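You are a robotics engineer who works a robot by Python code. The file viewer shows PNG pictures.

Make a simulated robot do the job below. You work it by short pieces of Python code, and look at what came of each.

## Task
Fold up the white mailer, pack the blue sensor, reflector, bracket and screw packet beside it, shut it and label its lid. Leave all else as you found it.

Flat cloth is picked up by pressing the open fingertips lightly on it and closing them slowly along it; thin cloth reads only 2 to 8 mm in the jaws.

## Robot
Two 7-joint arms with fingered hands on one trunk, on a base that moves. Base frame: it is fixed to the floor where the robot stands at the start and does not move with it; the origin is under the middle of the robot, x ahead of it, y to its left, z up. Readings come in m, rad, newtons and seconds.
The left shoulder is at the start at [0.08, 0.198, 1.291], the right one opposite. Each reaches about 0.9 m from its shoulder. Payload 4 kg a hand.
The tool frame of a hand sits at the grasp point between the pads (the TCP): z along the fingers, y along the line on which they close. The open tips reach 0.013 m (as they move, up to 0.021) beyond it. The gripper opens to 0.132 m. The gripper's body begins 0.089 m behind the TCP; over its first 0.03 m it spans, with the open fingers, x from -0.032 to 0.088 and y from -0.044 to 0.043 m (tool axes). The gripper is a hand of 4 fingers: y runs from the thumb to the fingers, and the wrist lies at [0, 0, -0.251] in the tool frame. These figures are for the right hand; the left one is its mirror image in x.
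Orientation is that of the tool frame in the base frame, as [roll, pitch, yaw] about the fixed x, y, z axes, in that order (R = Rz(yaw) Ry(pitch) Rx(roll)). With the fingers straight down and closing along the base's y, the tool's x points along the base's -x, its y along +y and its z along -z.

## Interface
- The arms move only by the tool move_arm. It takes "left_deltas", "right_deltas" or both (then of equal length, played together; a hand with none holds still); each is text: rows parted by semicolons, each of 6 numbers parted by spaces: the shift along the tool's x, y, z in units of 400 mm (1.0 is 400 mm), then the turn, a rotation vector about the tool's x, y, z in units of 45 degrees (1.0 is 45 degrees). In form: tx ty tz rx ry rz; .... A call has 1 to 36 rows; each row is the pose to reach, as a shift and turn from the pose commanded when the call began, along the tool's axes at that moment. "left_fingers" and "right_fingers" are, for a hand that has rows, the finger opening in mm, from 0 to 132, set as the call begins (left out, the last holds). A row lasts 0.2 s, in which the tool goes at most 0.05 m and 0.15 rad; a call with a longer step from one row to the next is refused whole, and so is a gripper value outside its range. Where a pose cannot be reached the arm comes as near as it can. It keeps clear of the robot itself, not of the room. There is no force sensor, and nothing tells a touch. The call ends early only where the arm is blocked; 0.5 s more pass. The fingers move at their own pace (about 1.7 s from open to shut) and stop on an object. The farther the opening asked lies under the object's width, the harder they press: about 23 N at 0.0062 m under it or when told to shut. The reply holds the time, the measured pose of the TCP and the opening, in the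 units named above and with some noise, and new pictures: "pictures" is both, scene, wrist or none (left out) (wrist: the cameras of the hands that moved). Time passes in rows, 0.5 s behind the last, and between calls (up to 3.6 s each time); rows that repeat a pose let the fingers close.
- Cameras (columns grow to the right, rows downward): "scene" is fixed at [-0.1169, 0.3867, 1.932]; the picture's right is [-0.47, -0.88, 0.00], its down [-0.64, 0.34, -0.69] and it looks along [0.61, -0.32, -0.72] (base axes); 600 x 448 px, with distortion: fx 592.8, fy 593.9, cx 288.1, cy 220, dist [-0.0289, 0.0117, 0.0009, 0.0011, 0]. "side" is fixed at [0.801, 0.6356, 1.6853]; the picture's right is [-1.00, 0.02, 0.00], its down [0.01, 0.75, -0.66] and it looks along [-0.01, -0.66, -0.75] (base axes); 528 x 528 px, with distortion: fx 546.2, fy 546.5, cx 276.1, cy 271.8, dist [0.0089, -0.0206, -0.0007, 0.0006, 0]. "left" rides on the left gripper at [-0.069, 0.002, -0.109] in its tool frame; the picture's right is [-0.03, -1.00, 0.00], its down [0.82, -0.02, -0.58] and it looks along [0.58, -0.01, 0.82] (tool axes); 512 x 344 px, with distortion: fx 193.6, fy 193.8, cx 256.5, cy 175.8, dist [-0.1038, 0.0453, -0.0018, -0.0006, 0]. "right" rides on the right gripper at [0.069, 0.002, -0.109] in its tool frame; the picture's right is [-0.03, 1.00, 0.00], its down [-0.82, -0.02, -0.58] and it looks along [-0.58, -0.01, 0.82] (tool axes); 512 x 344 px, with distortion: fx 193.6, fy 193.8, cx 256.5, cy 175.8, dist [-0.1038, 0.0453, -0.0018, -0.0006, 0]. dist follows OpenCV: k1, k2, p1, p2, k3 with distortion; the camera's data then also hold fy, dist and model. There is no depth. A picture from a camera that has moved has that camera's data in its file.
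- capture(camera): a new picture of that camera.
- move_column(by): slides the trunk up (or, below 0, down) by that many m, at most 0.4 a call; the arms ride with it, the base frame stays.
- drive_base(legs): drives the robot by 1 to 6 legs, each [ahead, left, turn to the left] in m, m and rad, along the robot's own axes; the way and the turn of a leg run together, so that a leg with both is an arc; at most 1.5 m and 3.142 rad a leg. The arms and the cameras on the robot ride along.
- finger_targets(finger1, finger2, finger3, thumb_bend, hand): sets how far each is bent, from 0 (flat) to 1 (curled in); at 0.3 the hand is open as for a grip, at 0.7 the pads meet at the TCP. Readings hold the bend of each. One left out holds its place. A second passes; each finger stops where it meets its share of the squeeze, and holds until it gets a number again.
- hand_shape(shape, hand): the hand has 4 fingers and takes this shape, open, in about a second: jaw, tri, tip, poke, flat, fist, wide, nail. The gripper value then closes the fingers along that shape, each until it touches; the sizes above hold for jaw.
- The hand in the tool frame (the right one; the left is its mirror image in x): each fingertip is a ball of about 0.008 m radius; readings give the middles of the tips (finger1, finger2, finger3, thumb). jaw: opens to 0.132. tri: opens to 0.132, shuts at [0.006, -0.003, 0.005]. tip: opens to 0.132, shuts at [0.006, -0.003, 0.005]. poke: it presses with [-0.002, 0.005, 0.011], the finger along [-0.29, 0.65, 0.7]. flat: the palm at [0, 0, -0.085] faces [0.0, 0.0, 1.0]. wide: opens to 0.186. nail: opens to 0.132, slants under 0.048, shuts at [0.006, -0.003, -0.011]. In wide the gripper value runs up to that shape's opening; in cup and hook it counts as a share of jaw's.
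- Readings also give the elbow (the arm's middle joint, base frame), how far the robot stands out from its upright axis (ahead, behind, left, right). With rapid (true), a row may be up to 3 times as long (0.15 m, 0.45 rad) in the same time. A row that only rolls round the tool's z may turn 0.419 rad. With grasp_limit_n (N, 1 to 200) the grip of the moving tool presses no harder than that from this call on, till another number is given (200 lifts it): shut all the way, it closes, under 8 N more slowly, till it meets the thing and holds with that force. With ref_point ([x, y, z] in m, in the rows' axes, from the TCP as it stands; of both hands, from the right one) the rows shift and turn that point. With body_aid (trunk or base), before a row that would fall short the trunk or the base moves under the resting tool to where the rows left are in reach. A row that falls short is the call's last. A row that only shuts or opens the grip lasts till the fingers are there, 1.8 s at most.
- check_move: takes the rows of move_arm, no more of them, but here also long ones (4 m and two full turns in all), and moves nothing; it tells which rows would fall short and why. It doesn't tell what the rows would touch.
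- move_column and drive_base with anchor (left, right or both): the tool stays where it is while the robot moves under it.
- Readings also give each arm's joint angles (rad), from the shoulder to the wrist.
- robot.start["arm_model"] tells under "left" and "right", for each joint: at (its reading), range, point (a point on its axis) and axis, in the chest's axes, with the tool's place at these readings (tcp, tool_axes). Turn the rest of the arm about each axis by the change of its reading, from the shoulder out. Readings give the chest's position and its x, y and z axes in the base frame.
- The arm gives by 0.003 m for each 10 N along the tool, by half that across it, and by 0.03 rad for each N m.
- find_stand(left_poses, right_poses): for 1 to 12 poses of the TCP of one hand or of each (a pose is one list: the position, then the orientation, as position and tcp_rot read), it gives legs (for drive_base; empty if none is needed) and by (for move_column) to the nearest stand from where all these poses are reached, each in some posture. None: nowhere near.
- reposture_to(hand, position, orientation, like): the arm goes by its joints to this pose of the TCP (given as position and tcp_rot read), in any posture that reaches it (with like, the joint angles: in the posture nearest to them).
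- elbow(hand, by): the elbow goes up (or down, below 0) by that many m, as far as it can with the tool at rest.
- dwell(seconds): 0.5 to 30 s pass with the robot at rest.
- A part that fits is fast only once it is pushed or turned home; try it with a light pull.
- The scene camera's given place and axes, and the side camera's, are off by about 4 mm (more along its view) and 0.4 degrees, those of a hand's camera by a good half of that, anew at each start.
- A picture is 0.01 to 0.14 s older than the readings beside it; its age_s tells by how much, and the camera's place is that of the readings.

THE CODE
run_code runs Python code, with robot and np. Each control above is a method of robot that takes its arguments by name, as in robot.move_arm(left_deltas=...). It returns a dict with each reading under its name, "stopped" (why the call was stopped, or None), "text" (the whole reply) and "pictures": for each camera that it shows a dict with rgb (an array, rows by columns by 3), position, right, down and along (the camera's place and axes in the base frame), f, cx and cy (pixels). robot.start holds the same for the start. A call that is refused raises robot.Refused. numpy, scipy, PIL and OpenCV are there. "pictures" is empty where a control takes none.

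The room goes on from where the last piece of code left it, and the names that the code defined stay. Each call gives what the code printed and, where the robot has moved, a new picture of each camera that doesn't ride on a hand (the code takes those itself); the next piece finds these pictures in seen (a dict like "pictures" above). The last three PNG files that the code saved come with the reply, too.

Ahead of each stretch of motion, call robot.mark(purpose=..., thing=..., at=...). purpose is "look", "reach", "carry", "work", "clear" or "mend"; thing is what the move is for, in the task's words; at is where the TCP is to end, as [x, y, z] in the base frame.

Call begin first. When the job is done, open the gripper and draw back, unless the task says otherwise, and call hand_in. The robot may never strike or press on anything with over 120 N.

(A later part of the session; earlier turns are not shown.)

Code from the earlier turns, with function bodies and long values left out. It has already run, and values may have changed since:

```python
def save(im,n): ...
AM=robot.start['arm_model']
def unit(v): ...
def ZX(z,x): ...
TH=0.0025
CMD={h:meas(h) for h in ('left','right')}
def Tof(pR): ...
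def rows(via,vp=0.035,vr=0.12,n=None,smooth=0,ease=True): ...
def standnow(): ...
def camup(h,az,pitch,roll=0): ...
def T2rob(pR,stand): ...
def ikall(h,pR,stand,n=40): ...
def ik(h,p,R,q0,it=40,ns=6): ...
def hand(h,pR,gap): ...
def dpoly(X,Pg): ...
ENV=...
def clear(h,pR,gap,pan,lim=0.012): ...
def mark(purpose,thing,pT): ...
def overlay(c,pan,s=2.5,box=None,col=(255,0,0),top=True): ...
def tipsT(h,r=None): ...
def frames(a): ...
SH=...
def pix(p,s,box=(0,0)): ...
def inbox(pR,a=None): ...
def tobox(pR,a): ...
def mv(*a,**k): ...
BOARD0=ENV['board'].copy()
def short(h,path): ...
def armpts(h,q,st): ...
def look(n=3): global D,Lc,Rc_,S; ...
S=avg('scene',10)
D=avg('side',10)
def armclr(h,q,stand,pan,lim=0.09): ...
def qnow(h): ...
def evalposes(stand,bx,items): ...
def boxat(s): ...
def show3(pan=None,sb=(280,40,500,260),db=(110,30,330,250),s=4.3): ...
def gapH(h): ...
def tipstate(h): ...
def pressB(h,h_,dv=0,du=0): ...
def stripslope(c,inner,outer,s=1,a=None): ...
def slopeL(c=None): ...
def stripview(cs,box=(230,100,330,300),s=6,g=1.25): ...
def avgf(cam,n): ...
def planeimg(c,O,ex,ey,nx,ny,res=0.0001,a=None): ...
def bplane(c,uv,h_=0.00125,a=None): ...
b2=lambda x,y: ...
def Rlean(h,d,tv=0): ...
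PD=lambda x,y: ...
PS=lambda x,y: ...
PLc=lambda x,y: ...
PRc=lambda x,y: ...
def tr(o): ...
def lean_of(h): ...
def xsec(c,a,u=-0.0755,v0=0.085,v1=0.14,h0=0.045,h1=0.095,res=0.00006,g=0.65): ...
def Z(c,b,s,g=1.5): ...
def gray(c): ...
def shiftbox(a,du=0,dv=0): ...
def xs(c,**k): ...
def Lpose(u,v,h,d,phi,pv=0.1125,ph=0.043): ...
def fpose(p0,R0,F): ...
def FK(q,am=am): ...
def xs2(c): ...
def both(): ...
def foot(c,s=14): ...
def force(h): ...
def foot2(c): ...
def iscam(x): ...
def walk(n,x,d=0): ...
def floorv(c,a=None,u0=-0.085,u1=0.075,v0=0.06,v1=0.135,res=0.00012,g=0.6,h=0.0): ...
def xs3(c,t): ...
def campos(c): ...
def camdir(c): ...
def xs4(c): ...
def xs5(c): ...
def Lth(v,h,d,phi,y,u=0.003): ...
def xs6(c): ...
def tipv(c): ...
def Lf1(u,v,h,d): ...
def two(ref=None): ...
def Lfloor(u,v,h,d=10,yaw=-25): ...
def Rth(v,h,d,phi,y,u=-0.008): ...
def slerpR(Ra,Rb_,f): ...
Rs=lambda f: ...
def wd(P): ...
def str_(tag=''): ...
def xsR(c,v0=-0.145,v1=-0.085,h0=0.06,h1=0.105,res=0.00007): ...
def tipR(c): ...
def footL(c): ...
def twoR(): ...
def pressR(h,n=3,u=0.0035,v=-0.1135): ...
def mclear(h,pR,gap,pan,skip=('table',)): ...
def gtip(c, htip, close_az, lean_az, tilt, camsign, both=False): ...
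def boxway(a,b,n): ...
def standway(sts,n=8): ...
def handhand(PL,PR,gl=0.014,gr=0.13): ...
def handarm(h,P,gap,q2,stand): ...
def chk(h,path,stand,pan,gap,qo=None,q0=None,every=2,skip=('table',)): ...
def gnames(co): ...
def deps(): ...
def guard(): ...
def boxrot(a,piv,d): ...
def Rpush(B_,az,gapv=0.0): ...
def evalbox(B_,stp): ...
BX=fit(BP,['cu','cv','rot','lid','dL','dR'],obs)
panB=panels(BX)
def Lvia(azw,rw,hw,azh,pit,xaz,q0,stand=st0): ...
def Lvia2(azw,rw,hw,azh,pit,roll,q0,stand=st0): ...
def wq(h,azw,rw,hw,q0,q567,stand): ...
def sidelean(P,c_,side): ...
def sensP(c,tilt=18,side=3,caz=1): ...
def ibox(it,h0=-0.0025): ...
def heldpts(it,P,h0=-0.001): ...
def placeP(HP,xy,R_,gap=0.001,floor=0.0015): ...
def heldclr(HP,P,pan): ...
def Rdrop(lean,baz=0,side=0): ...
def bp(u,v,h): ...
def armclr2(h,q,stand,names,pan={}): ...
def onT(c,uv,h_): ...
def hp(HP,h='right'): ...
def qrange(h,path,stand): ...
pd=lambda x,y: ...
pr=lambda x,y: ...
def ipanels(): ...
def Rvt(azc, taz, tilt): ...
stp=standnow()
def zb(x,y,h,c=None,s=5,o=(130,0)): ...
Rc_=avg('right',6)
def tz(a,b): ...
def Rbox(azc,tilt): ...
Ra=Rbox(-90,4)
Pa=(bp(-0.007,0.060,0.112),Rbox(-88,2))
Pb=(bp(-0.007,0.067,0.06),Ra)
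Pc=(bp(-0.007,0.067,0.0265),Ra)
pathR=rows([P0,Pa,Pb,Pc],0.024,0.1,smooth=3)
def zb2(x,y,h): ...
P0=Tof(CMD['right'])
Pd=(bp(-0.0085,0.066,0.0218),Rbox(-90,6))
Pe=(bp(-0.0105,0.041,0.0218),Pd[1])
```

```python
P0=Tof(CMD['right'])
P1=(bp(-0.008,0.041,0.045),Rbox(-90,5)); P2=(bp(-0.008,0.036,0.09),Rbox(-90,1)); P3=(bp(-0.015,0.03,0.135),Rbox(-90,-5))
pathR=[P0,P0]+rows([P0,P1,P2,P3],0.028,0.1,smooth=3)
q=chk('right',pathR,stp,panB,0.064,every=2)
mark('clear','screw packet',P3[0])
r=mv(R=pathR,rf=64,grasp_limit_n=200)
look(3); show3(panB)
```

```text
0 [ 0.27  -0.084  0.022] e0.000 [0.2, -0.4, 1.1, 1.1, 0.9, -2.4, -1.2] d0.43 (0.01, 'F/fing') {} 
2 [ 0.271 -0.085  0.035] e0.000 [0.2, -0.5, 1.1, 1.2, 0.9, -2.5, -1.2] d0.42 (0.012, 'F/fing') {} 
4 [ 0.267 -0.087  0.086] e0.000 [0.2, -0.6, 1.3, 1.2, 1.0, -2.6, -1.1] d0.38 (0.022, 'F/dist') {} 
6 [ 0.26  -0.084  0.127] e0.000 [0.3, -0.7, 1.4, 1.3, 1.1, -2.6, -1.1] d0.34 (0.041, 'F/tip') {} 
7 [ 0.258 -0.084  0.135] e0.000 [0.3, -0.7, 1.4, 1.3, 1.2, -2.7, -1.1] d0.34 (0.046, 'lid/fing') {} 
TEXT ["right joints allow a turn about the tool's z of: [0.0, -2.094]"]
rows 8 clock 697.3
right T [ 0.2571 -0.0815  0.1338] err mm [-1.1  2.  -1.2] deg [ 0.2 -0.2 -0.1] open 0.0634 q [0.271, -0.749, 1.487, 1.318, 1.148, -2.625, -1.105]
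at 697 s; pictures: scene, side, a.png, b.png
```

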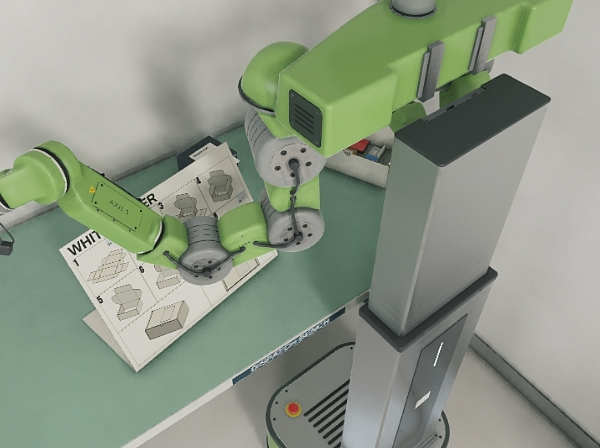

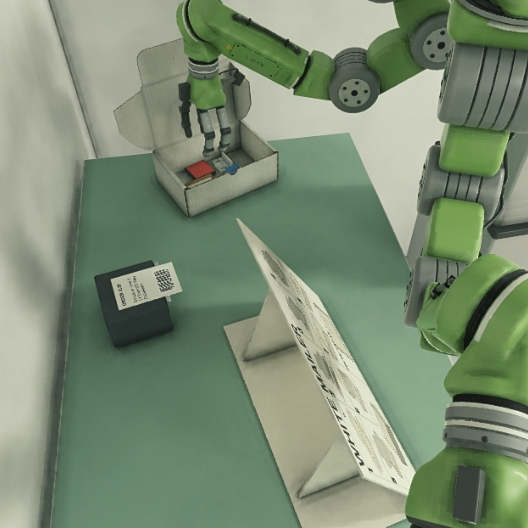

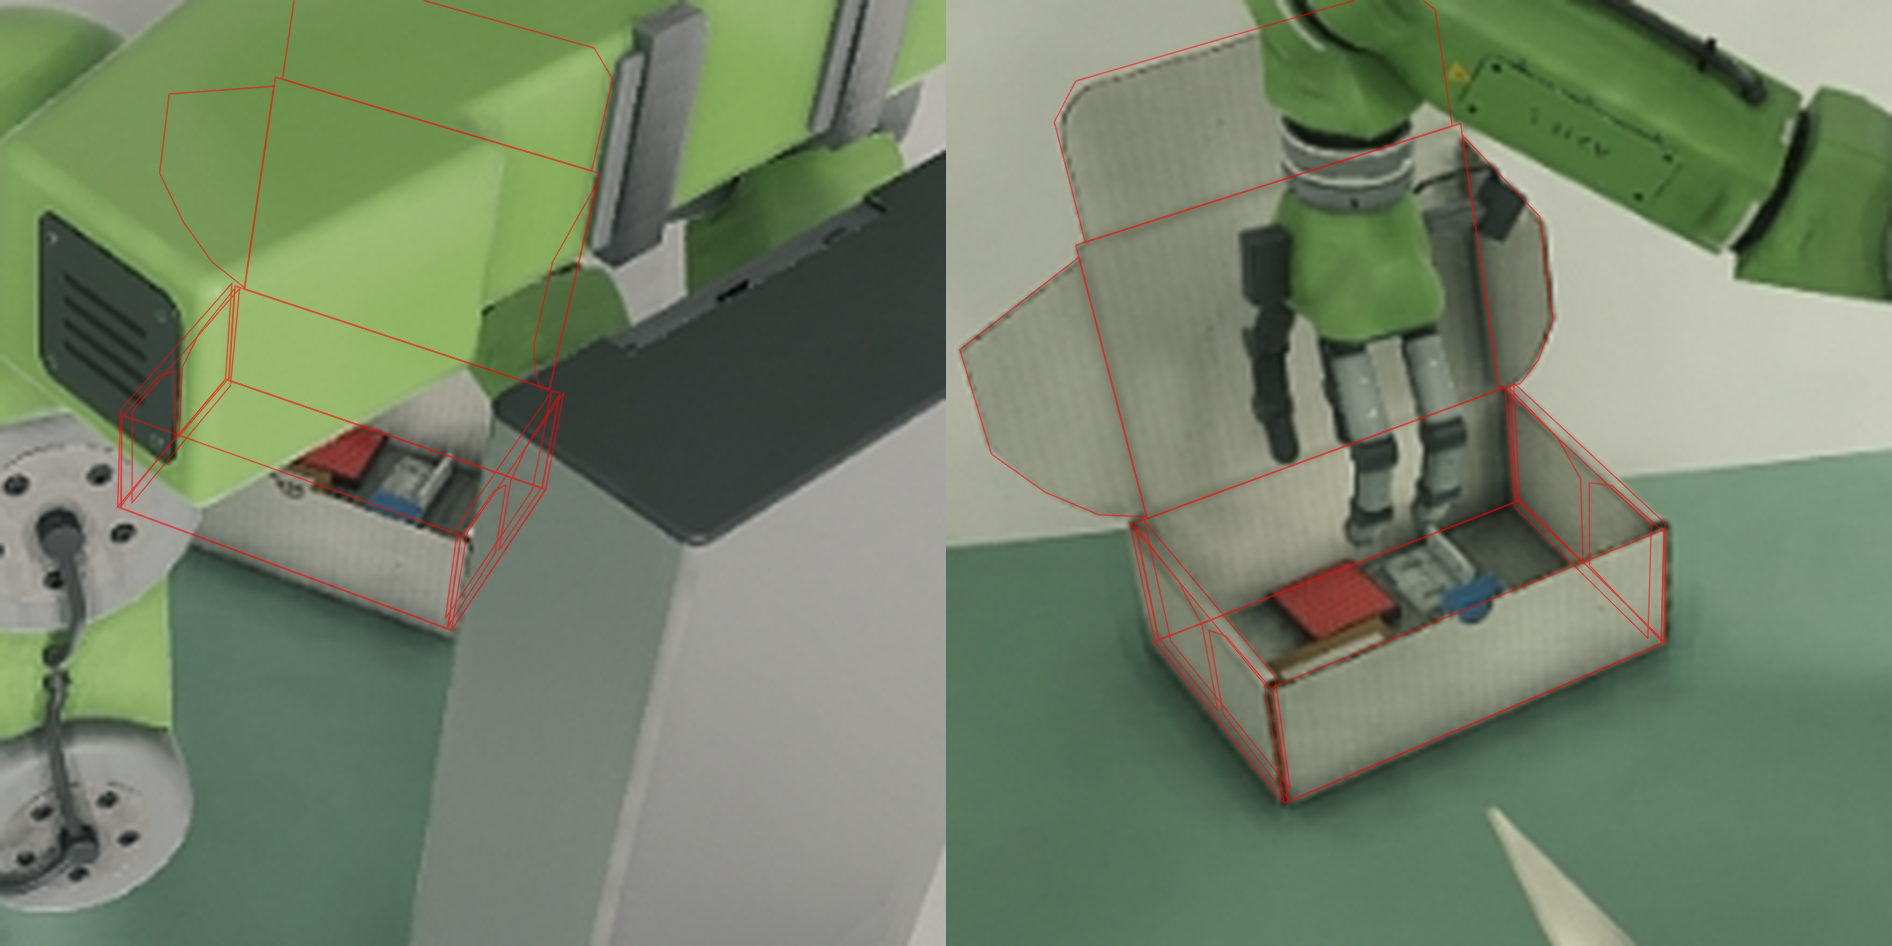

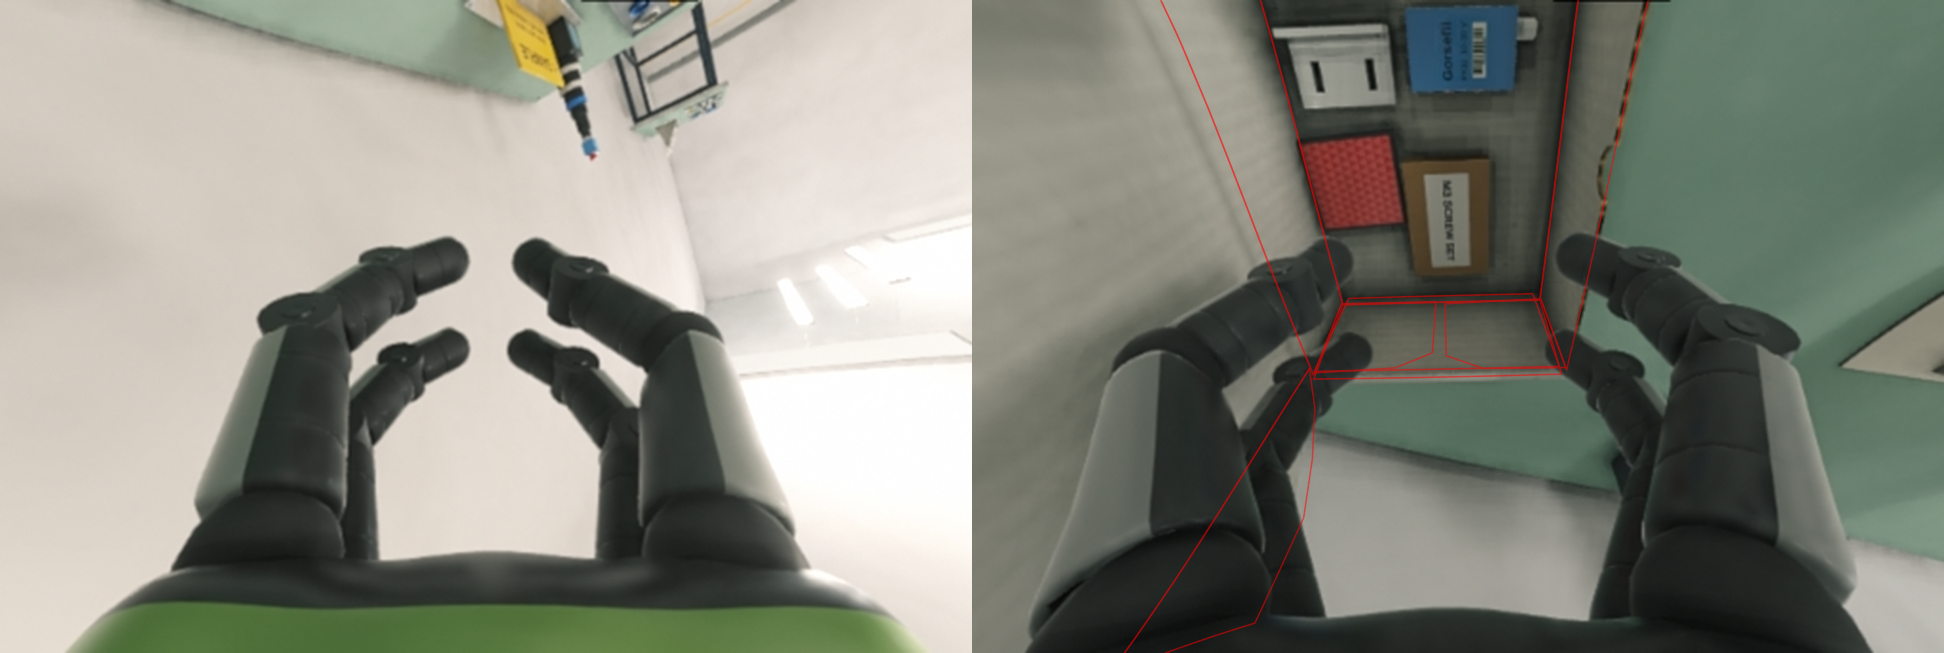

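```python
print(np.round(BOARD0,3)); print(Tof(CMD['left'])[0], np.round(Tof(CMD['left'])[1],2), qnow('left'))
print(robot.start['pictures'].keys())
S0=robot.start['pictures']['scene']; D0=robot.start['pictures']['side']
save(np.hstack([overlay(S,{'b':ENV['board'],'b0':np.array(BOARD0)},3,(0,110,310,400)),overlay(S0,{'b0':np.array(BOARD0)},3,(0,110,310,400))]),'a.png')
save(np.hstack([overlay(D,{'b':ENV['board'],'b0':np.array(BOARD0)},3,(180,190,480,528)),overlay(D0,{'b0':np.array(BOARD0)},3,(180,190,480,528))]),'b.png')
```

```text
[[0.039 0.655 0.003]
 [0.106 0.237 0.005]
 [0.256 0.264 0.263]
 [0.188 0.681 0.261]]
[0.1953 0.9226 0.4132] [[ 0.5   0.76  0.41]
 [ 0.1  -0.52  0.85]
 [ 0.86 -0.39 -0.34]] [ 1.121 -0.056  1.077  1.506  0.457 -1.545 -1.543]
dict_keys(['scene', 'right', 'left', 'side'])
at 697 s; pictures: a.png, b.png
```

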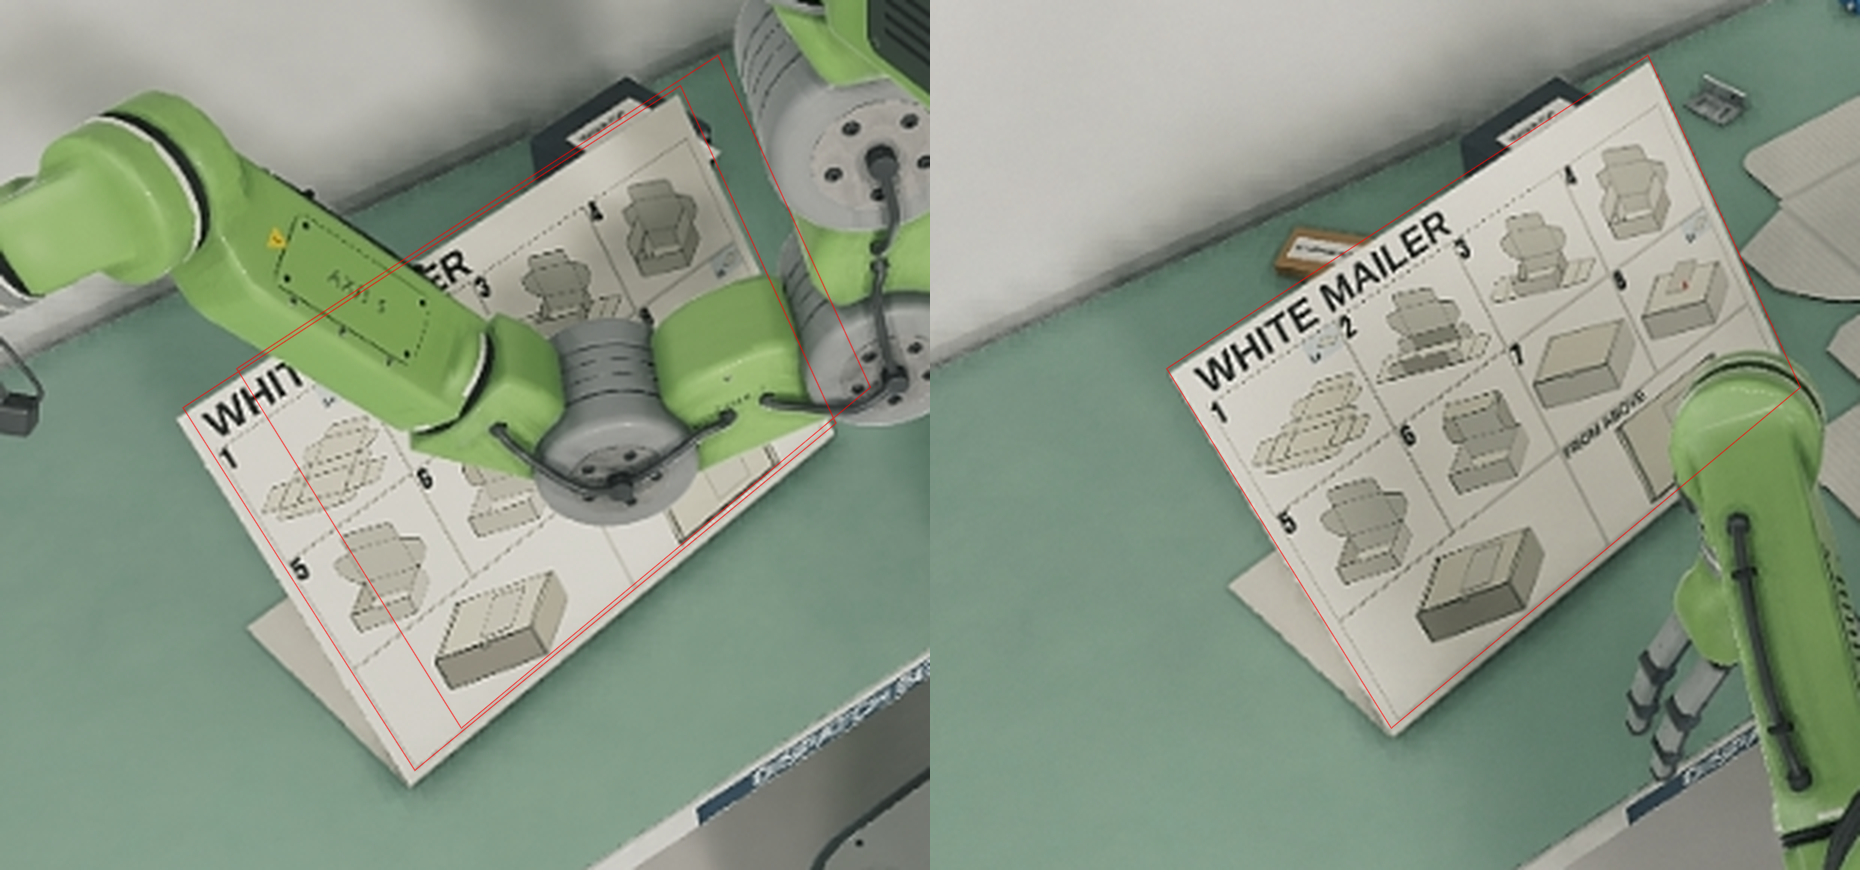

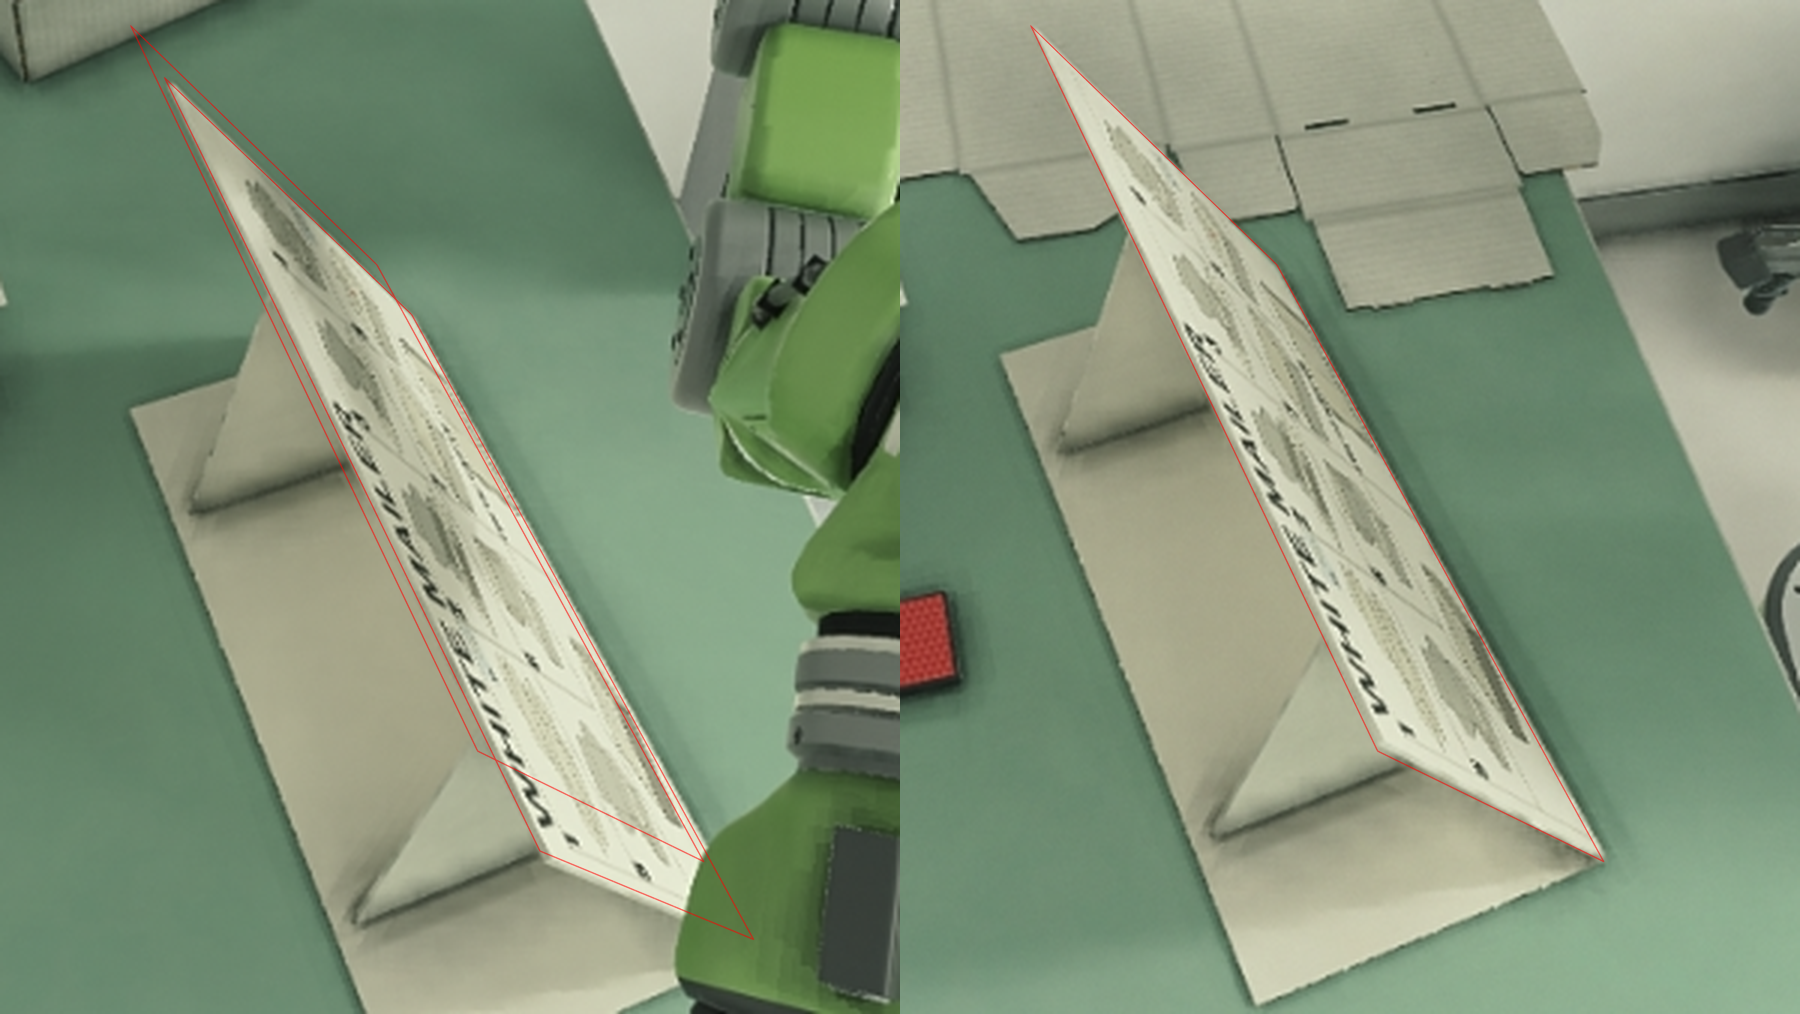

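```python
stp=standnow()
# current board from scene pixels (same points as in the start picture)
def sp(x,y,right=False): return pix((x-(930 if right else 0),y),3,(0,110))
B0=np.array(BOARD0)
pairs=[((178,416),(1168,370),0.261),((411,786),(1393,735),0.0),((679,95),(1648,57),0.263),((247,627),(1228,585),0.002)]
for a,b,h in pairs:
    A_=onT(S,sp(*a),h); B_=onT(S0,sp(*b,True),h); print(np.round(A_,4),np.round(B_,4),np.round(B_-A_,4))
dB=np.array([0.0125,-0.0465,0]); Bn=B0-dB; print(np.round(Bn,3))
ENV['board']=Bn
edge=lambda h: Bn[0]+(Bn[3]-Bn[0])*(h-Bn[0][2])/(Bn[3][2]-Bn[0][2])
pdn=unit(dB)
qL=qnow('left')
for az,pitch,roll in [(12,30,180),(12,45,180),(12,60,180),(12,45,135),(12,45,225),(12,45,270),(12,45,90),(20,40,180)]:
    R_=camup('left',az,pitch,roll)
    for hc in (0.14,):
        E=edge(hc); p=E+R_[:,2]*0.045-pdn*0.08
        while mclear('left',(p,R_),0.014,{})[0]>0.0: p=p+pdn*0.001
        o=[]
        for t in (-0.02,0.048):
            q,e=ik('left',*T2rob((p+pdn*t,R_),stp),qL,it=80); A=armpts('left',q,stp)
            o.append('e%.3f %s d%.2f'%(e,np.round(q,1).tolist(),np.linalg.norm(A[5]-A[1])))
        print(az,pitch,roll,np.round(p,3),mclear('left',(p,R_),0.014,{}),o)
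```

```text
[0.1738 0.7262 0.261 ] [0.1861 0.6808 0.261 ] [ 0.0123 -0.0453 -0.    ]
[0.0222 0.7033 0.    ] [0.0346 0.6559 0.    ] [ 0.0124 -0.0474  0.    ]
[0.2347 0.3129 0.263 ] [0.2534 0.2649 0.263 ] [ 0.0187 -0.048   0.    ]
[0.2091 0.7346 0.002 ] [0.2199 0.6887 0.002 ] [ 0.0107 -0.0459  0.    ]
[[0.026 0.701 0.003]
 [0.094 0.284 0.005]
 [0.243 0.31  0.263]
 [0.176 0.728 0.261]]
12 30 180 [0.131 0.771 0.118] (0.0, 'board/fing') ['e0.000 [1.6, -0.3, 0.8, 1.4, 1.6, -1.9, -2.2] d0.44', 'e0.000 [1.6, -0.5, 0.8, 1.6, 1.6, -1.9, -2.2] d0.39']
12 45 180 [0.124 0.769 0.108] (-0.0, 'board/fing') ['e0.000 [1.5, -0.3, 0.9, 1.4, 1.4, -2.0, -2.0] d0.42', 'e0.000 [1.5, -0.6, 0.9, 1.6, 1.4, -2.0, -2.0] d0.37']
12 60 180 [0.115 0.766 0.101] (-0.0, 'board/fing') ['e0.000 [1.4, -0.3, 1.0, 1.3, 1.3, -2.2, -1.9] d0.41', 'e0.000 [1.3, -0.6, 1.0, 1.5, 1.2, -2.2, -1.8] d0.36']
12 45 135 [0.124 0.77  0.108] (-0.0, 'board/fing') ['e0.000 [1.5, -0.4, 1.0, 1.3, 1.4, -2.0, -1.3] d0.42', 'e0.000 [1.5, -0.6, 1.0, 1.5, 1.4, -2.0, -1.3] d0.37']
12 45 225 [0.124 0.769 0.108] (-0.0, 'board/fing') ['e0.000 [1.5, -0.3, 0.8, 1.5, 1.5, -2.1, -2.8] d0.42', 'e0.000 [1.5, -0.5, 0.8, 1.7, 1.4, -2.0, -2.7] d0.37']
12 45 270 [0.129 0.75  0.108] (0.0, 'board/fing') ['e0.054 [1.5, 0.2, -0.1, 2.2, 1.8, -2.5, -3.0] d0.37', 'e0.047 [1.4, 0.1, -0.1, 2.4, 1.7, -2.5, -3.0] d0.32']
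12 45 90 [0.129 0.75  0.108] (0.0, 'board/fing') ['e0.000 [1.5, -0.5, 1.1, 1.3, 1.4, -2.0, -0.5] d0.40', 'e0.000 [1.5, -0.7, 1.1, 1.5, 1.3, -1.9, -0.5] d0.35']
20 40 180 [0.125 0.776 0.111] (0.0, 'board/fing') ['e0.000 [1.6, -0.4, 0.8, 1.5, 1.4, -1.9, -2.1] d0.41', 'e0.000 [1.5, -0.6, 0.8, 1.7, 1.3, -1.8, -2.0] d0.36']
at 697 s; pictures: none, as the robot has not moved
```

```python
R_=camup('left',12,40,180); E=edge(0.148); p=E+R_[:,2]*0.045-pdn*0.08
while mclear('left',(p,R_),0.014,{})[0]>0.0: p=p+pdn*0.0005
X,r_,k_=hand('left',(p,R_),0.014); d=dpoly(X,Bn)-r_; i=np.argsort(d)[:5]; print(np.round(X[i],3),np.round(d[i],4),r_[i])
PL0=Tof(CMD['left']); Ppre=(p-pdn*0.025,R_); Pt=(p,R_); Pend=(p+pdn*0.046,R_)
Pmid=(p-pdn*0.075+[0.02,0,0.07],slerpR(PL0[1],R_,0.8))
pathA=rows([PL0,Pmid,Ppre],0.042,0.13,smooth=12)
pathB=rows([Ppre,Pend],0.010,0.1)
pathL=pathA+pathB
q=chk('left',pathA,stp,{},0.014,every=1); q=chk('left',pathB,stp,{},0.014,q0=q,every=3)
print(short('left',pathL),len(pathL))
```

```text
[[0.115 0.727 0.164]
 [0.097 0.726 0.132]
 [0.092 0.722 0.136]
 [0.119 0.731 0.159]
 [0.108 0.728 0.169]] [0.0005 0.0022 0.0025 0.0036 0.0048] [0.01  0.01  0.01  0.01  0.011]
0 [0.19  0.916 0.395] e0.000 [1.2, -0.1, 1.0, 1.6, 0.5, -1.6, -1.6] d0.35 (0.142, 'board/cam') {} 
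1 [0.18  0.904 0.359] e0.000 [1.2, -0.1, 1.0, 1.6, 0.7, -1.6, -1.6] d0.35 (0.13, 'board/palm') {} 
2 [0.17  0.891 0.324] e0.000 [1.3, -0.2, 1.0, 1.6, 0.9, -1.7, -1.7] d0.35 (0.106, 'board/fing') {} 
3 [0.16  0.878 0.288] e0.000 [1.4, -0.2, 0.9, 1.6, 1.1, -1.7, -1.8] d0.36 (0.088, 'board/fing') {} 
4 [0.149 0.866 0.252] e0.000 [1.4, -0.2, 0.9, 1.6, 1.2, -1.8, -1.8] d0.37 (0.08, 'board/fing') {} 
5 [0.14  0.852 0.216] e0.000 [1.5, -0.2, 0.8, 1.6, 1.3, -1.9, -1.9] d0.39 (0.072, 'board/fing') {} 
6 [0.132 0.836 0.181] e0.000 [1.5, -0.2, 0.8, 1.5, 1.4, -1.9, -1.9] d0.40 (0.059, 'board/fing') {} 
7 [0.127 0.815 0.148] e0.000 [1.6, -0.2, 0.7, 1.5, 1.5, -2.0, -2.0] d0.41 (0.042, 'board/fing') {} 
8 [0.125 0.802 0.129] e0.000 [1.6, -0.2, 0.7, 1.5, 1.5, -2.0, -2.0] d0.42 (0.031, 'board/fing') {} 
9 [0.125 0.795 0.119] e0.000 [1.6, -0.2, 0.7, 1.5, 1.5, -2.0, -2.0] d0.43 (0.025, 'board/fing') {} 
0 [0.126 0.79  0.119] e0.000 [1.6, -0.2, 0.7, 1.5, 1.5, -2.1, -2.0] d0.42 (0.021, 'board/fing') {} 
3 [0.133 0.763 0.119] e0.000 [1.5, -0.3, 0.7, 1.6, 1.5, -2.0, -2.0] d0.40 (-0.008, 'board/fing') {} 
6 [0.141 0.735 0.119] e0.000 [1.5, -0.4, 0.7, 1.7, 1.5, -2.0, -2.0] d0.37 (-0.009, 'board/fing') {} 
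8 [0.143 0.727 0.119] e0.000 [1.5, -0.4, 0.6, 1.8, 1.5, -2.0, -2.0] d0.37 (-0.008, 'board/fing') {} 
every row is in reach 19
at 697 s; pictures: scene, side
```

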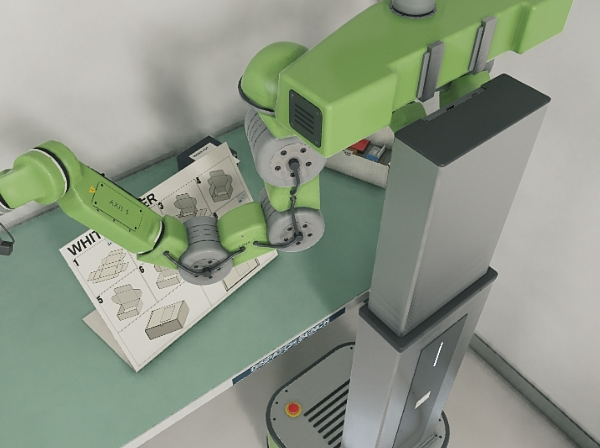

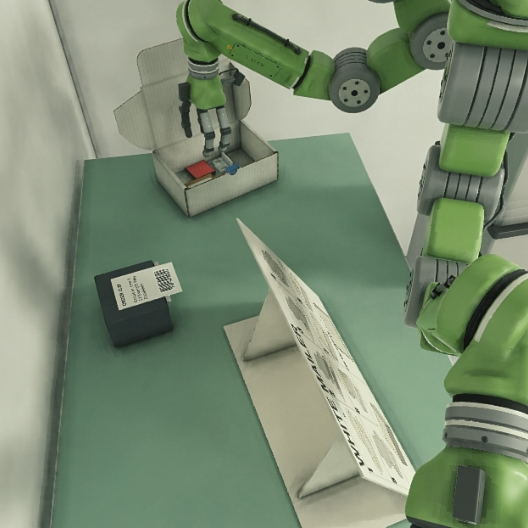

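```python
pathL=pathA[:-1]+rows([pathA[-2],Ppre,Pt],0.014,0.1,ease=False,smooth=2)+rows([Pt,Pend],0.010,0.1)
mark('mend','instruction board',Pend[0])
r=mv(L=pathL)
look(3)
save(np.hstack([overlay(S,{'b0':np.array(BOARD0)},3,(0,110,310,400)),overlay(S0,{'b0':np.array(BOARD0)},3,(0,110,310,400))]),'a.png')
save(np.hstack([overlay(D,{'b0':np.array(BOARD0)},3,(180,190,480,528)),overlay(D0,{'b0':np.array(BOARD0)},3,(180,190,480,528))]),'b.png')
```

```text
TEXT ["left joints allow a turn about the tool's z of: [1.047, -5.411]"]
rows 19 clock 701.5
left T [0.1437 0.7261 0.1197] err mm [ 0.7 -0.4  0.6] deg [ 0.   0.1 -0.2] open 0.0132 q [1.506, -0.599, 0.974, 1.539, 1.459, -1.941, -2.077]
at 702 s; pictures: scene, side, a.png, b.png
```

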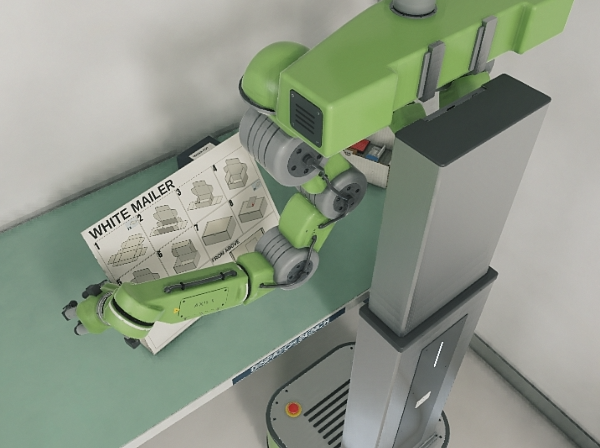

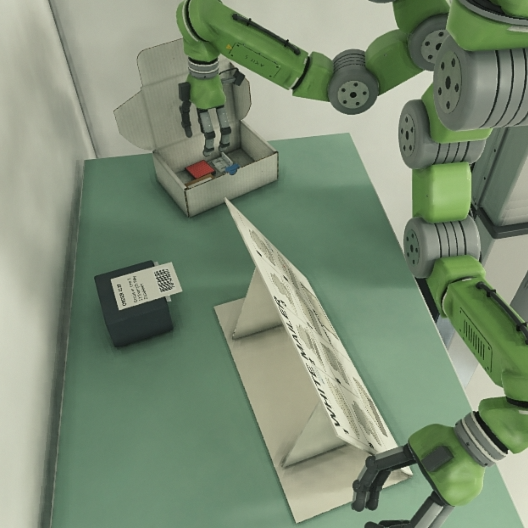

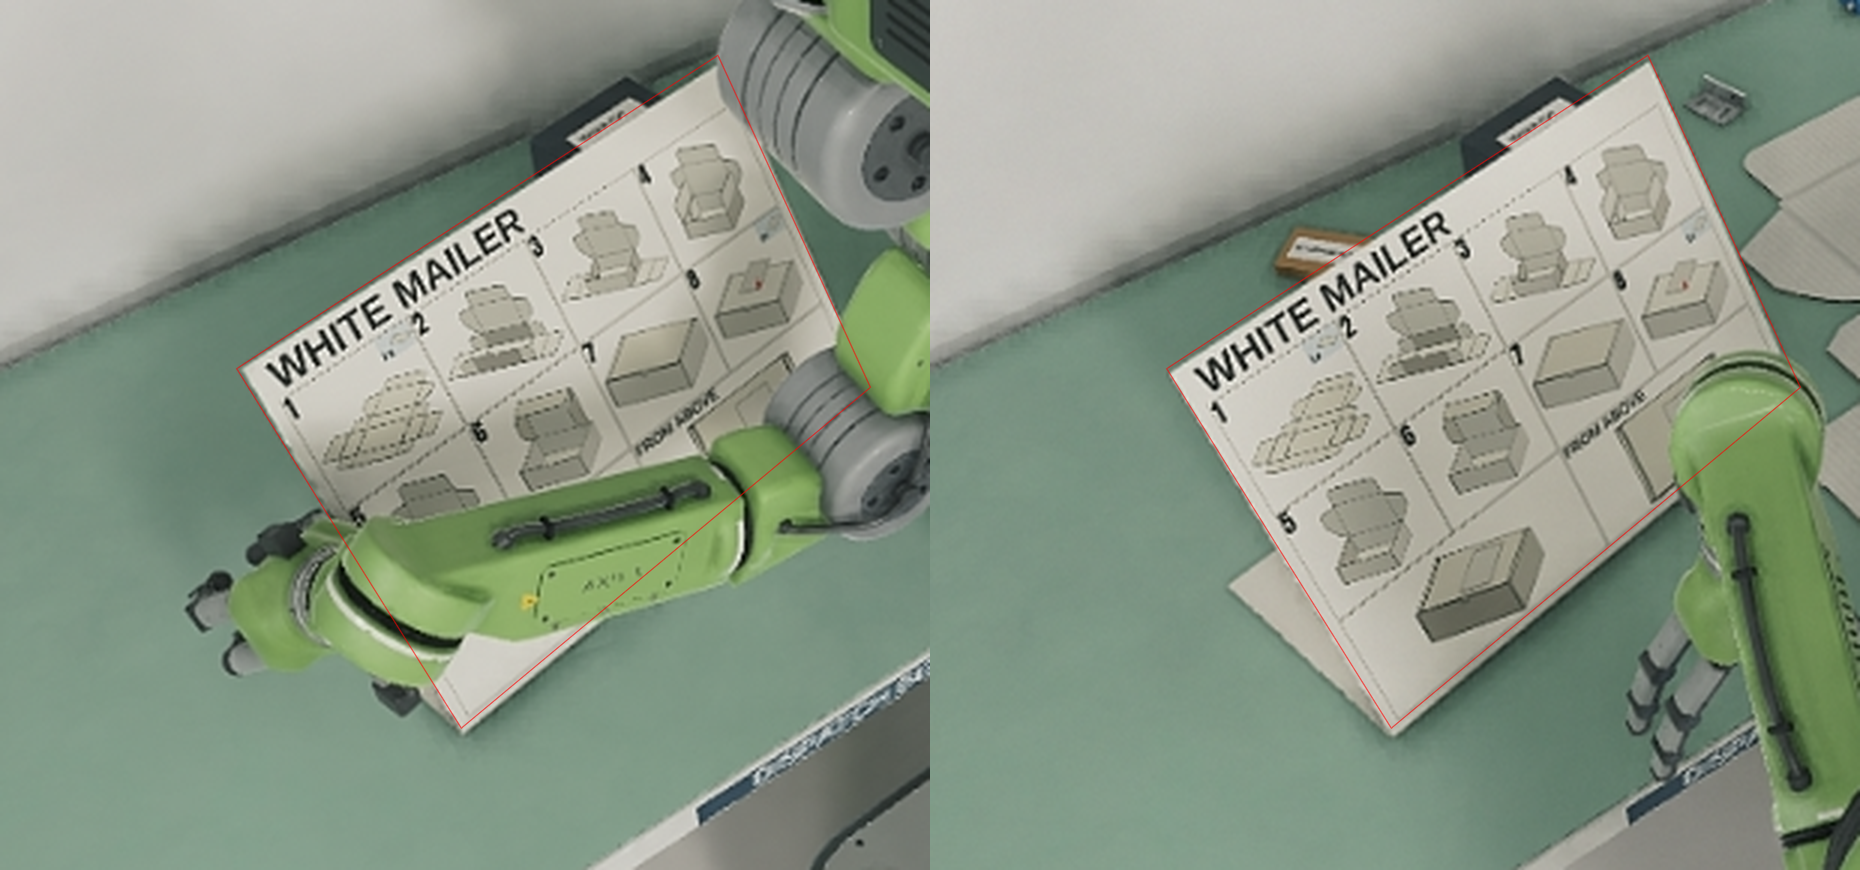

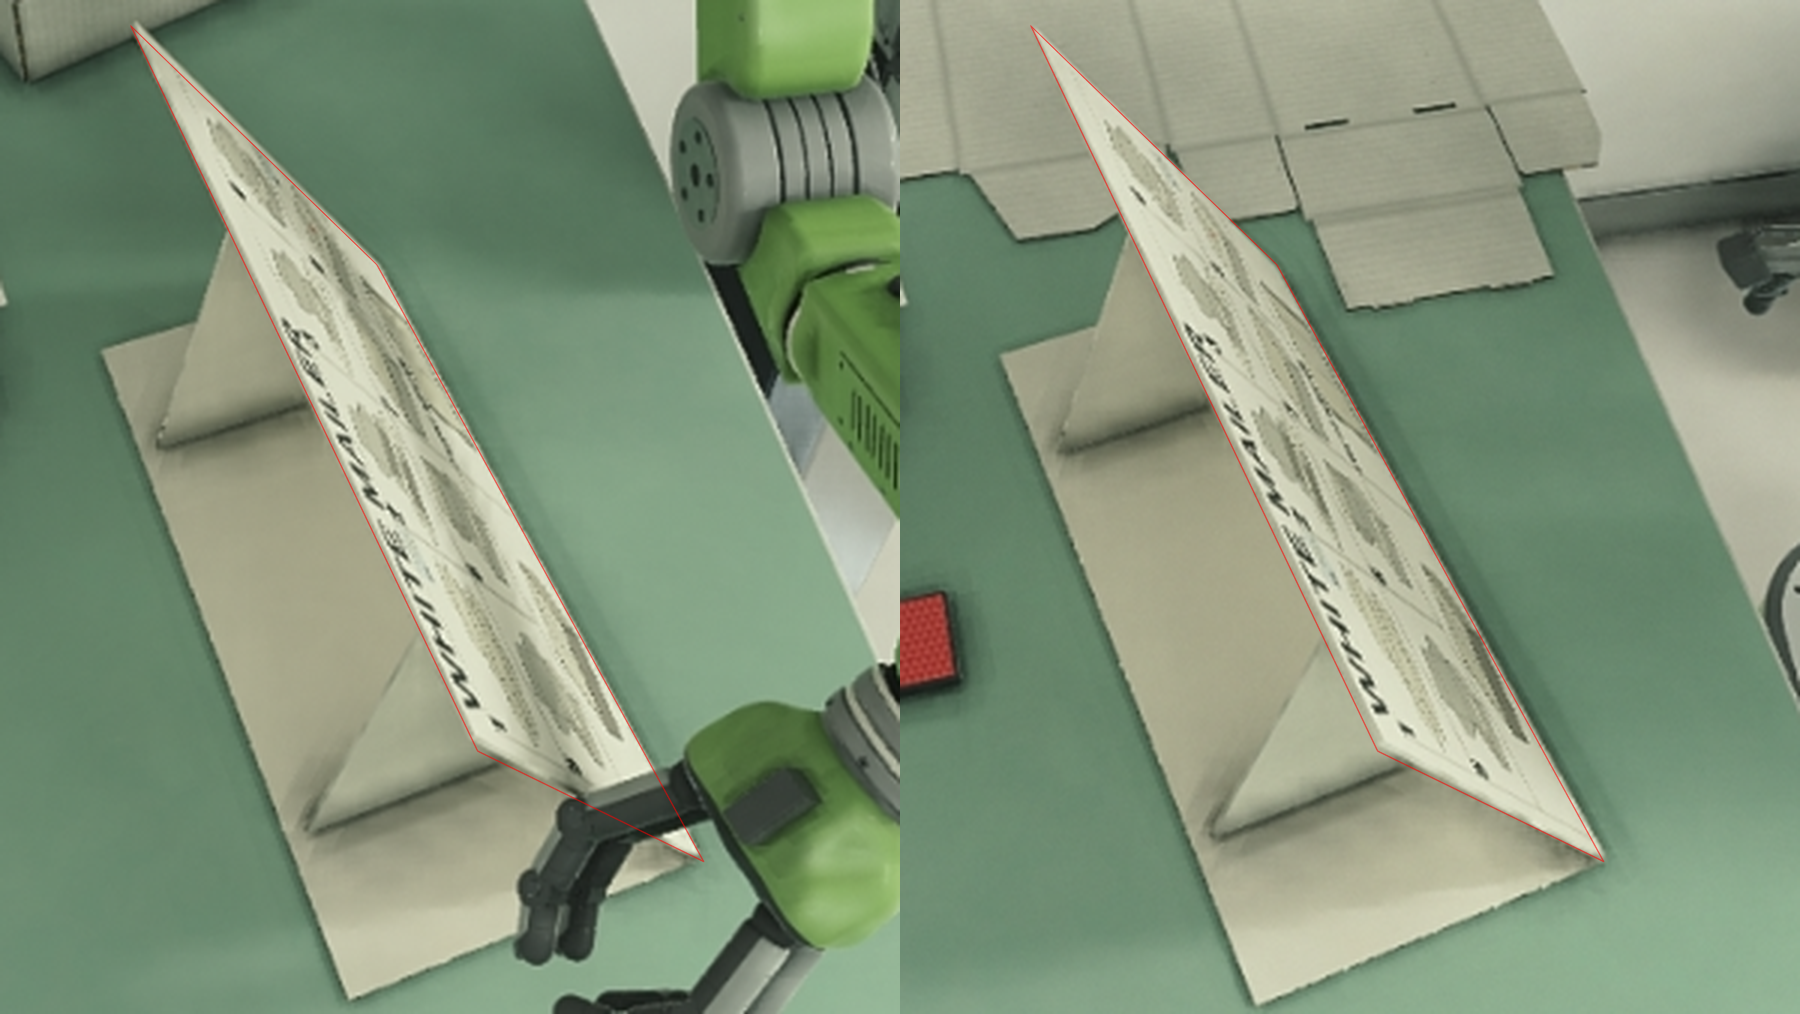

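```python
ENV['board']=np.array(BOARD0)+[0.001,-0.001,0]
b0=dict(BX); b0.update(cu=0,cv=0,rot=0)
F=frames(b0)
for n in ('B','lid','tuck','dL','dR','F','oL','iL'):
    print(n,np.round(F[n][0],3).tolist(),np.round(F[n][1],4),np.round(SH[n],4).tolist())
print(TH)
print(AM['left']['range'])
for g in (0.007,0.03,0.06,0.1,0.132):
    X,r_,k_=hand('left',(np.zeros(3),np.eye(3)),g); m=(X[:,0]>0.01)&(X[:,1]>0)&(k_<3); print(g,np.round(np.c_[X[m][:,1:],r_[m]],3).tolist())
```

```text
B [[-0.004, 0.0, -1.0], [0.0, 1.0, 0.0], [1.0, 0.0, -0.004]] [ 0.0778  0.     -0.0775] [[0.0775, -0.115], [0.156, -0.115], [0.156, 0.115], [0.0775, 0.115]]
lid [[0.165, 0.0, -0.986], [0.0, 1.0, 0.0], [0.986, 0.0, 0.165]] [ 0.0514  0.     -0.0754] [[0.156, -0.108], [0.304, -0.108], [0.304, 0.108], [0.156, 0.108]]
tuck [[0.165, 0.0, -0.986], [0.0, 1.0, 0.0], [0.986, 0.0, 0.165]] [ 0.0514  0.     -0.0754] [[0.304, -0.103], [0.362, -0.103], [0.377, -0.088], [0.377, 0.088], [0.362, 0.103], [0.304, 0.103]]
dL [[0.165, -0.042, -0.985], [0.0, 0.999, -0.043], [0.986, 0.007, 0.165]] [ 0.056   0.0001 -0.0761] [[0.157, 0.108], [0.298, 0.108], [0.274, 0.178], [0.219, 0.178], [0.19, 0.157], [0.168, 0.133]]
dR [[0.165, 0.986, -0.032], [0.0, 0.033, 0.999], [0.986, -0.165, 0.005]] [ 0.1579 -0.1045 -0.0932] [[0.157, -0.108], [0.298, -0.108], [0.274, -0.178], [0.219, -0.178], [0.19, -0.157], [0.168, -0.133]]
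F [[0.038, 0.0, 0.999], [0.0, 1.0, 0.0], [-0.999, 0.0, 0.038]] [-0.0746  0.     -0.0774] [[-0.156, -0.115], [-0.0775, -0.115], [-0.0775, 0.115], [-0.156, 0.115]]
oL [[1.0, 0.0, 0.0], [0.0, 0.0, -1.0], [0.0, 1.0, 0.0]] [ 0.      0.1175 -0.1175] [[-0.0775, 0.1175], [0.0775, 0.1175], [0.0775, 0.197], [-0.0775, 0.197]]
iL [[1.0, 0.0, 0.0], [0.0, -0.0, 1.0], [0.0, -1.0, -0.0]] [0.     0.1105 0.2835] [[-0.075, 0.204], [0.075, 0.204], [0.071, 0.282], [-0.071, 0.282]]
0.0025
[[-1.8675, 1.8675], [-1.15192, 2.16421], [-0.45379, 1.65806], [0.03491, 2.56563], [-2.86234, 2.86234], [-2.86234, 2.86234], [-3.00197, 3.00197]]
0.007 [[0.012, 0.005, 0.008], [0.028, -0.097, 0.011], [0.03, -0.089, 0.011], [0.031, -0.08, 0.011], [0.033, -0.072, 0.011], [0.035, -0.064, 0.011], [0.037, -0.056, 0.011], [0.038, -0.047, 0.01], [0.035, -0.041, 0.01], [0.033, -0.034, 0.01], [0.03, -0.028, 0.01], [0.027, -0.021, 0.01], [0.024, -0.014, 0.008], [0.02, -0.008, 0.008], [0.016, -0.001, 0.008]]
0.03 [[0.023, 0.005, 0.008], [0.028, -0.097, 0.011], [0.03, -0.089, 0.011], [0.033, -0.081, 0.011], [0.035, -0.073, 0.011], [0.037, -0.065, 0.011], [0.04, -0.057, 0.011], [0.042, -0.049, 0.01], [0.04, -0.042, 0.01], [0.039, -0.035, 0.01], [0.037, -0.029, 0.01], [0.035, -0.022, 0.01], [0.033, -0.016, 0.008], [0.03, -0.009, 0.008], [0.026, -0.002, 0.008]]
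0.06 [[0.038, 0.005, 0.008], [0.028, -0.097, 0.011], [0.031, -0.089, 0.011], [0.034, -0.081, 0.011], [0.038, -0.074, 0.011], [0.041, -0.066, 0.011], [0.044, -0.058, 0.011], [0.047, -0.05, 0.01], [0.047, -0.043, 0.01], [0.047, -0.037, 0.01], [0.046, -0.03, 0.01], [0.046, -0.023, 0.01], [0.045, -0.017, 0.008], [0.043, -0.01, 0.008], [0.04, -0.002, 0.008]]
0.1 [[0.058, 0.005, 0.008], [0.028, -0.097, 0.011], [0.032, -0.09, 0.011], [0.037, -0.082, 0.011], [0.041, -0.075, 0.011], [0.046, -0.067, 0.011], [0.05, -0.06, 0.011], [0.054, -0.052, 0.01], [0.056, -0.045, 0.01], [0.057, -0.038, 0.01], [0.059, -0.032, 0.01], [0.06, -0.025, 0.01], [0.061, -0.018, 0.008], [0.06, -0.01, 0.008], [0.059, -0.003, 0.008]]
0.132 [[0.074, 0.005, 0.008], [0.028, -0.097, 0.011], [0.033, -0.09, 0.011], [0.039, -0.083, 0.011], [0.044, -0.076, 0.011], [0.049, -0.068, 0.011], [0.055, -0.061, 0.011], [0.06, -0.054, 0.01], [0.063, -0.047, 0.01], [0.066, -0.04, 0.01], [0.068, -0.032, 0.01], [0.071, -0.025, 0.01], [0.074, -0.018, 0.008], [0.074, -0.01, 0.008], [0.074, -0.003, 0.008]]
at 702 s; pictures: none, as the robot has not moved
```

```python
HN=np.array([0.0772,0,0.0785]); EV=np.array([0,1.,0]); LL=0.148
def lidax(al): a=np.radians(al); return np.array([-np.sin(a),0,np.cos(a)]),np.array([-np.cos(a),0,-np.sin(a)])
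def tuckax(al,th): return lidax(al+th)
def forkP(al,th,phi,r=0.037,v=0.081):
    e1,n=lidax(al); d,_=tuckax(al,th); f=np.radians(phi)
    z=-EV*np.cos(f)-d*np.sin(f); x=-(d*np.cos(f)-EV*np.sin(f))
    return HN+LL*e1+r*d+v*EV,ZX(z,x)
def flapP(al,be,phi,gap,rad=0.045,s=0.088,psi=0):
    # front tips ride on the flap's outer face at fold angle be
    e1,n=lidax(al); b=np.radians(be); f=np.radians(phi)
    w=EV*np.cos(b)+n*np.sin(b); no=EV*np.sin(b)-n*np.cos(b)
    tip=HN+s*e1+0.108*EV+rad*w+0.0095*no
    zz=-EV*np.cos(np.radians(psi))-n*np.sin(np.radians(psi))
    R_=ZX(zz*np.cos(f)-e1*np.sin(f),-(e1*np.cos(f)+zz*np.sin(f)))
    y=R_[:,1]*np.sign(R_[:,1]@n)
    return tip-y*(gap/2+0.008)-R_[:,2]*0.005,R_
def vtips(al,th,gap,r=0.04):
    e1,n=lidax(al); d,nt=tuckax(al,th); C=HN+LL*e1; T_=C+r*d-0.0093*nt
    base=C-0.0093*n; dd=gap+0.016; w=T_-base; b_=-(w@e1); a=b_+np.sqrt(max(dd**2-(w@w-b_**2),0))
    return T_,base-a*e1,a
def vP(al,th,gap,phi,psi=0,r=0.04,v=0.07):
    T_,Lt,a=vtips(al,th,gap,r); y=unit(Lt-T_); out=np.cross(y,EV); out*=np.sign(out@(HN+LL*lidax(al)[0]-T_))
    f=np.radians(phi); z=-EV*np.cos(f)-out*np.sin(f); x=-(out*np.cos(f)-EV*np.sin(f)); R_=ZX(z,x)
    return (T_+Lt)/2+v*EV-R_[:,0]*0.018-R_[:,2]*0.005,R_
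def keyL(phi=22):
    o=[('fork%d'%t,forkP(-10,t,phi)) for t in (0,50,100)]
    o+=[('flap%d'%b,flapP(-10,b,phi,0.06)) for b in (-8,60,130)]
    o+=[('V%d/%d'%(a,t),vP(a,t,0.054,phi)) for a,t in ((0,55),(30,70),(62,105),(75,97))]
    return o
def Rspan(pitch=33): return (np.array([0,-0.095,0.053]),camup('right',90,pitch,0))
def evalstand(stand,bx,phi=22,verbose=True):
    worst=[]
    P=inbox(keyL(phi)[3][1],bx); sols=ikall('left',P,stand,14)
    for q0 in sols[:3]:
        o=[];sc=9
        for nm,P in keyL(phi):
            q,e=ik('left',*T2rob(inbox(P,bx),stand),q0,it=80); A=armpts('left',q,stand); c=armclr('left',q,stand,{},0.12)
            o.append('   %s e%.3f %s d%.2f %s'%(nm,e,np.round(q,1).tolist(),np.linalg.norm(A[5]-A[1]),c))
        if verbose: print(' sol'); print('\n'.join(o))
    for nm,b_ in (('R0',BX),('R1',bx)): evalposes(stand,b_,[(nm,'right',Rspan())])
bx1=dict(BX); bx1.update(cu=0.15,cv=-0.08,rot=-35)
evalstand((-0.30,0.10,-22,1.30),bx1)
```

```text
R0 [0.0, -0.5, 0.7, 1.7, 1.1, -1.3, 1.1] m0.61 d0.38 {} | [0.0, -0.4, 0.4, 1.9, -2.8, 1.4, -2.8] m0.02 d0.38 {}
   R1 [0.3, -0.4, 0.9, 1.3, 1.8, -2.2, 0.9] m0.70 d0.44 {} | [0.3, -0.6, 1.5, 0.7, -2.8, 2.0, 2.5] m0.06 d0.44 {}
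at 702 s; pictures: none, as the robot has not moved
```

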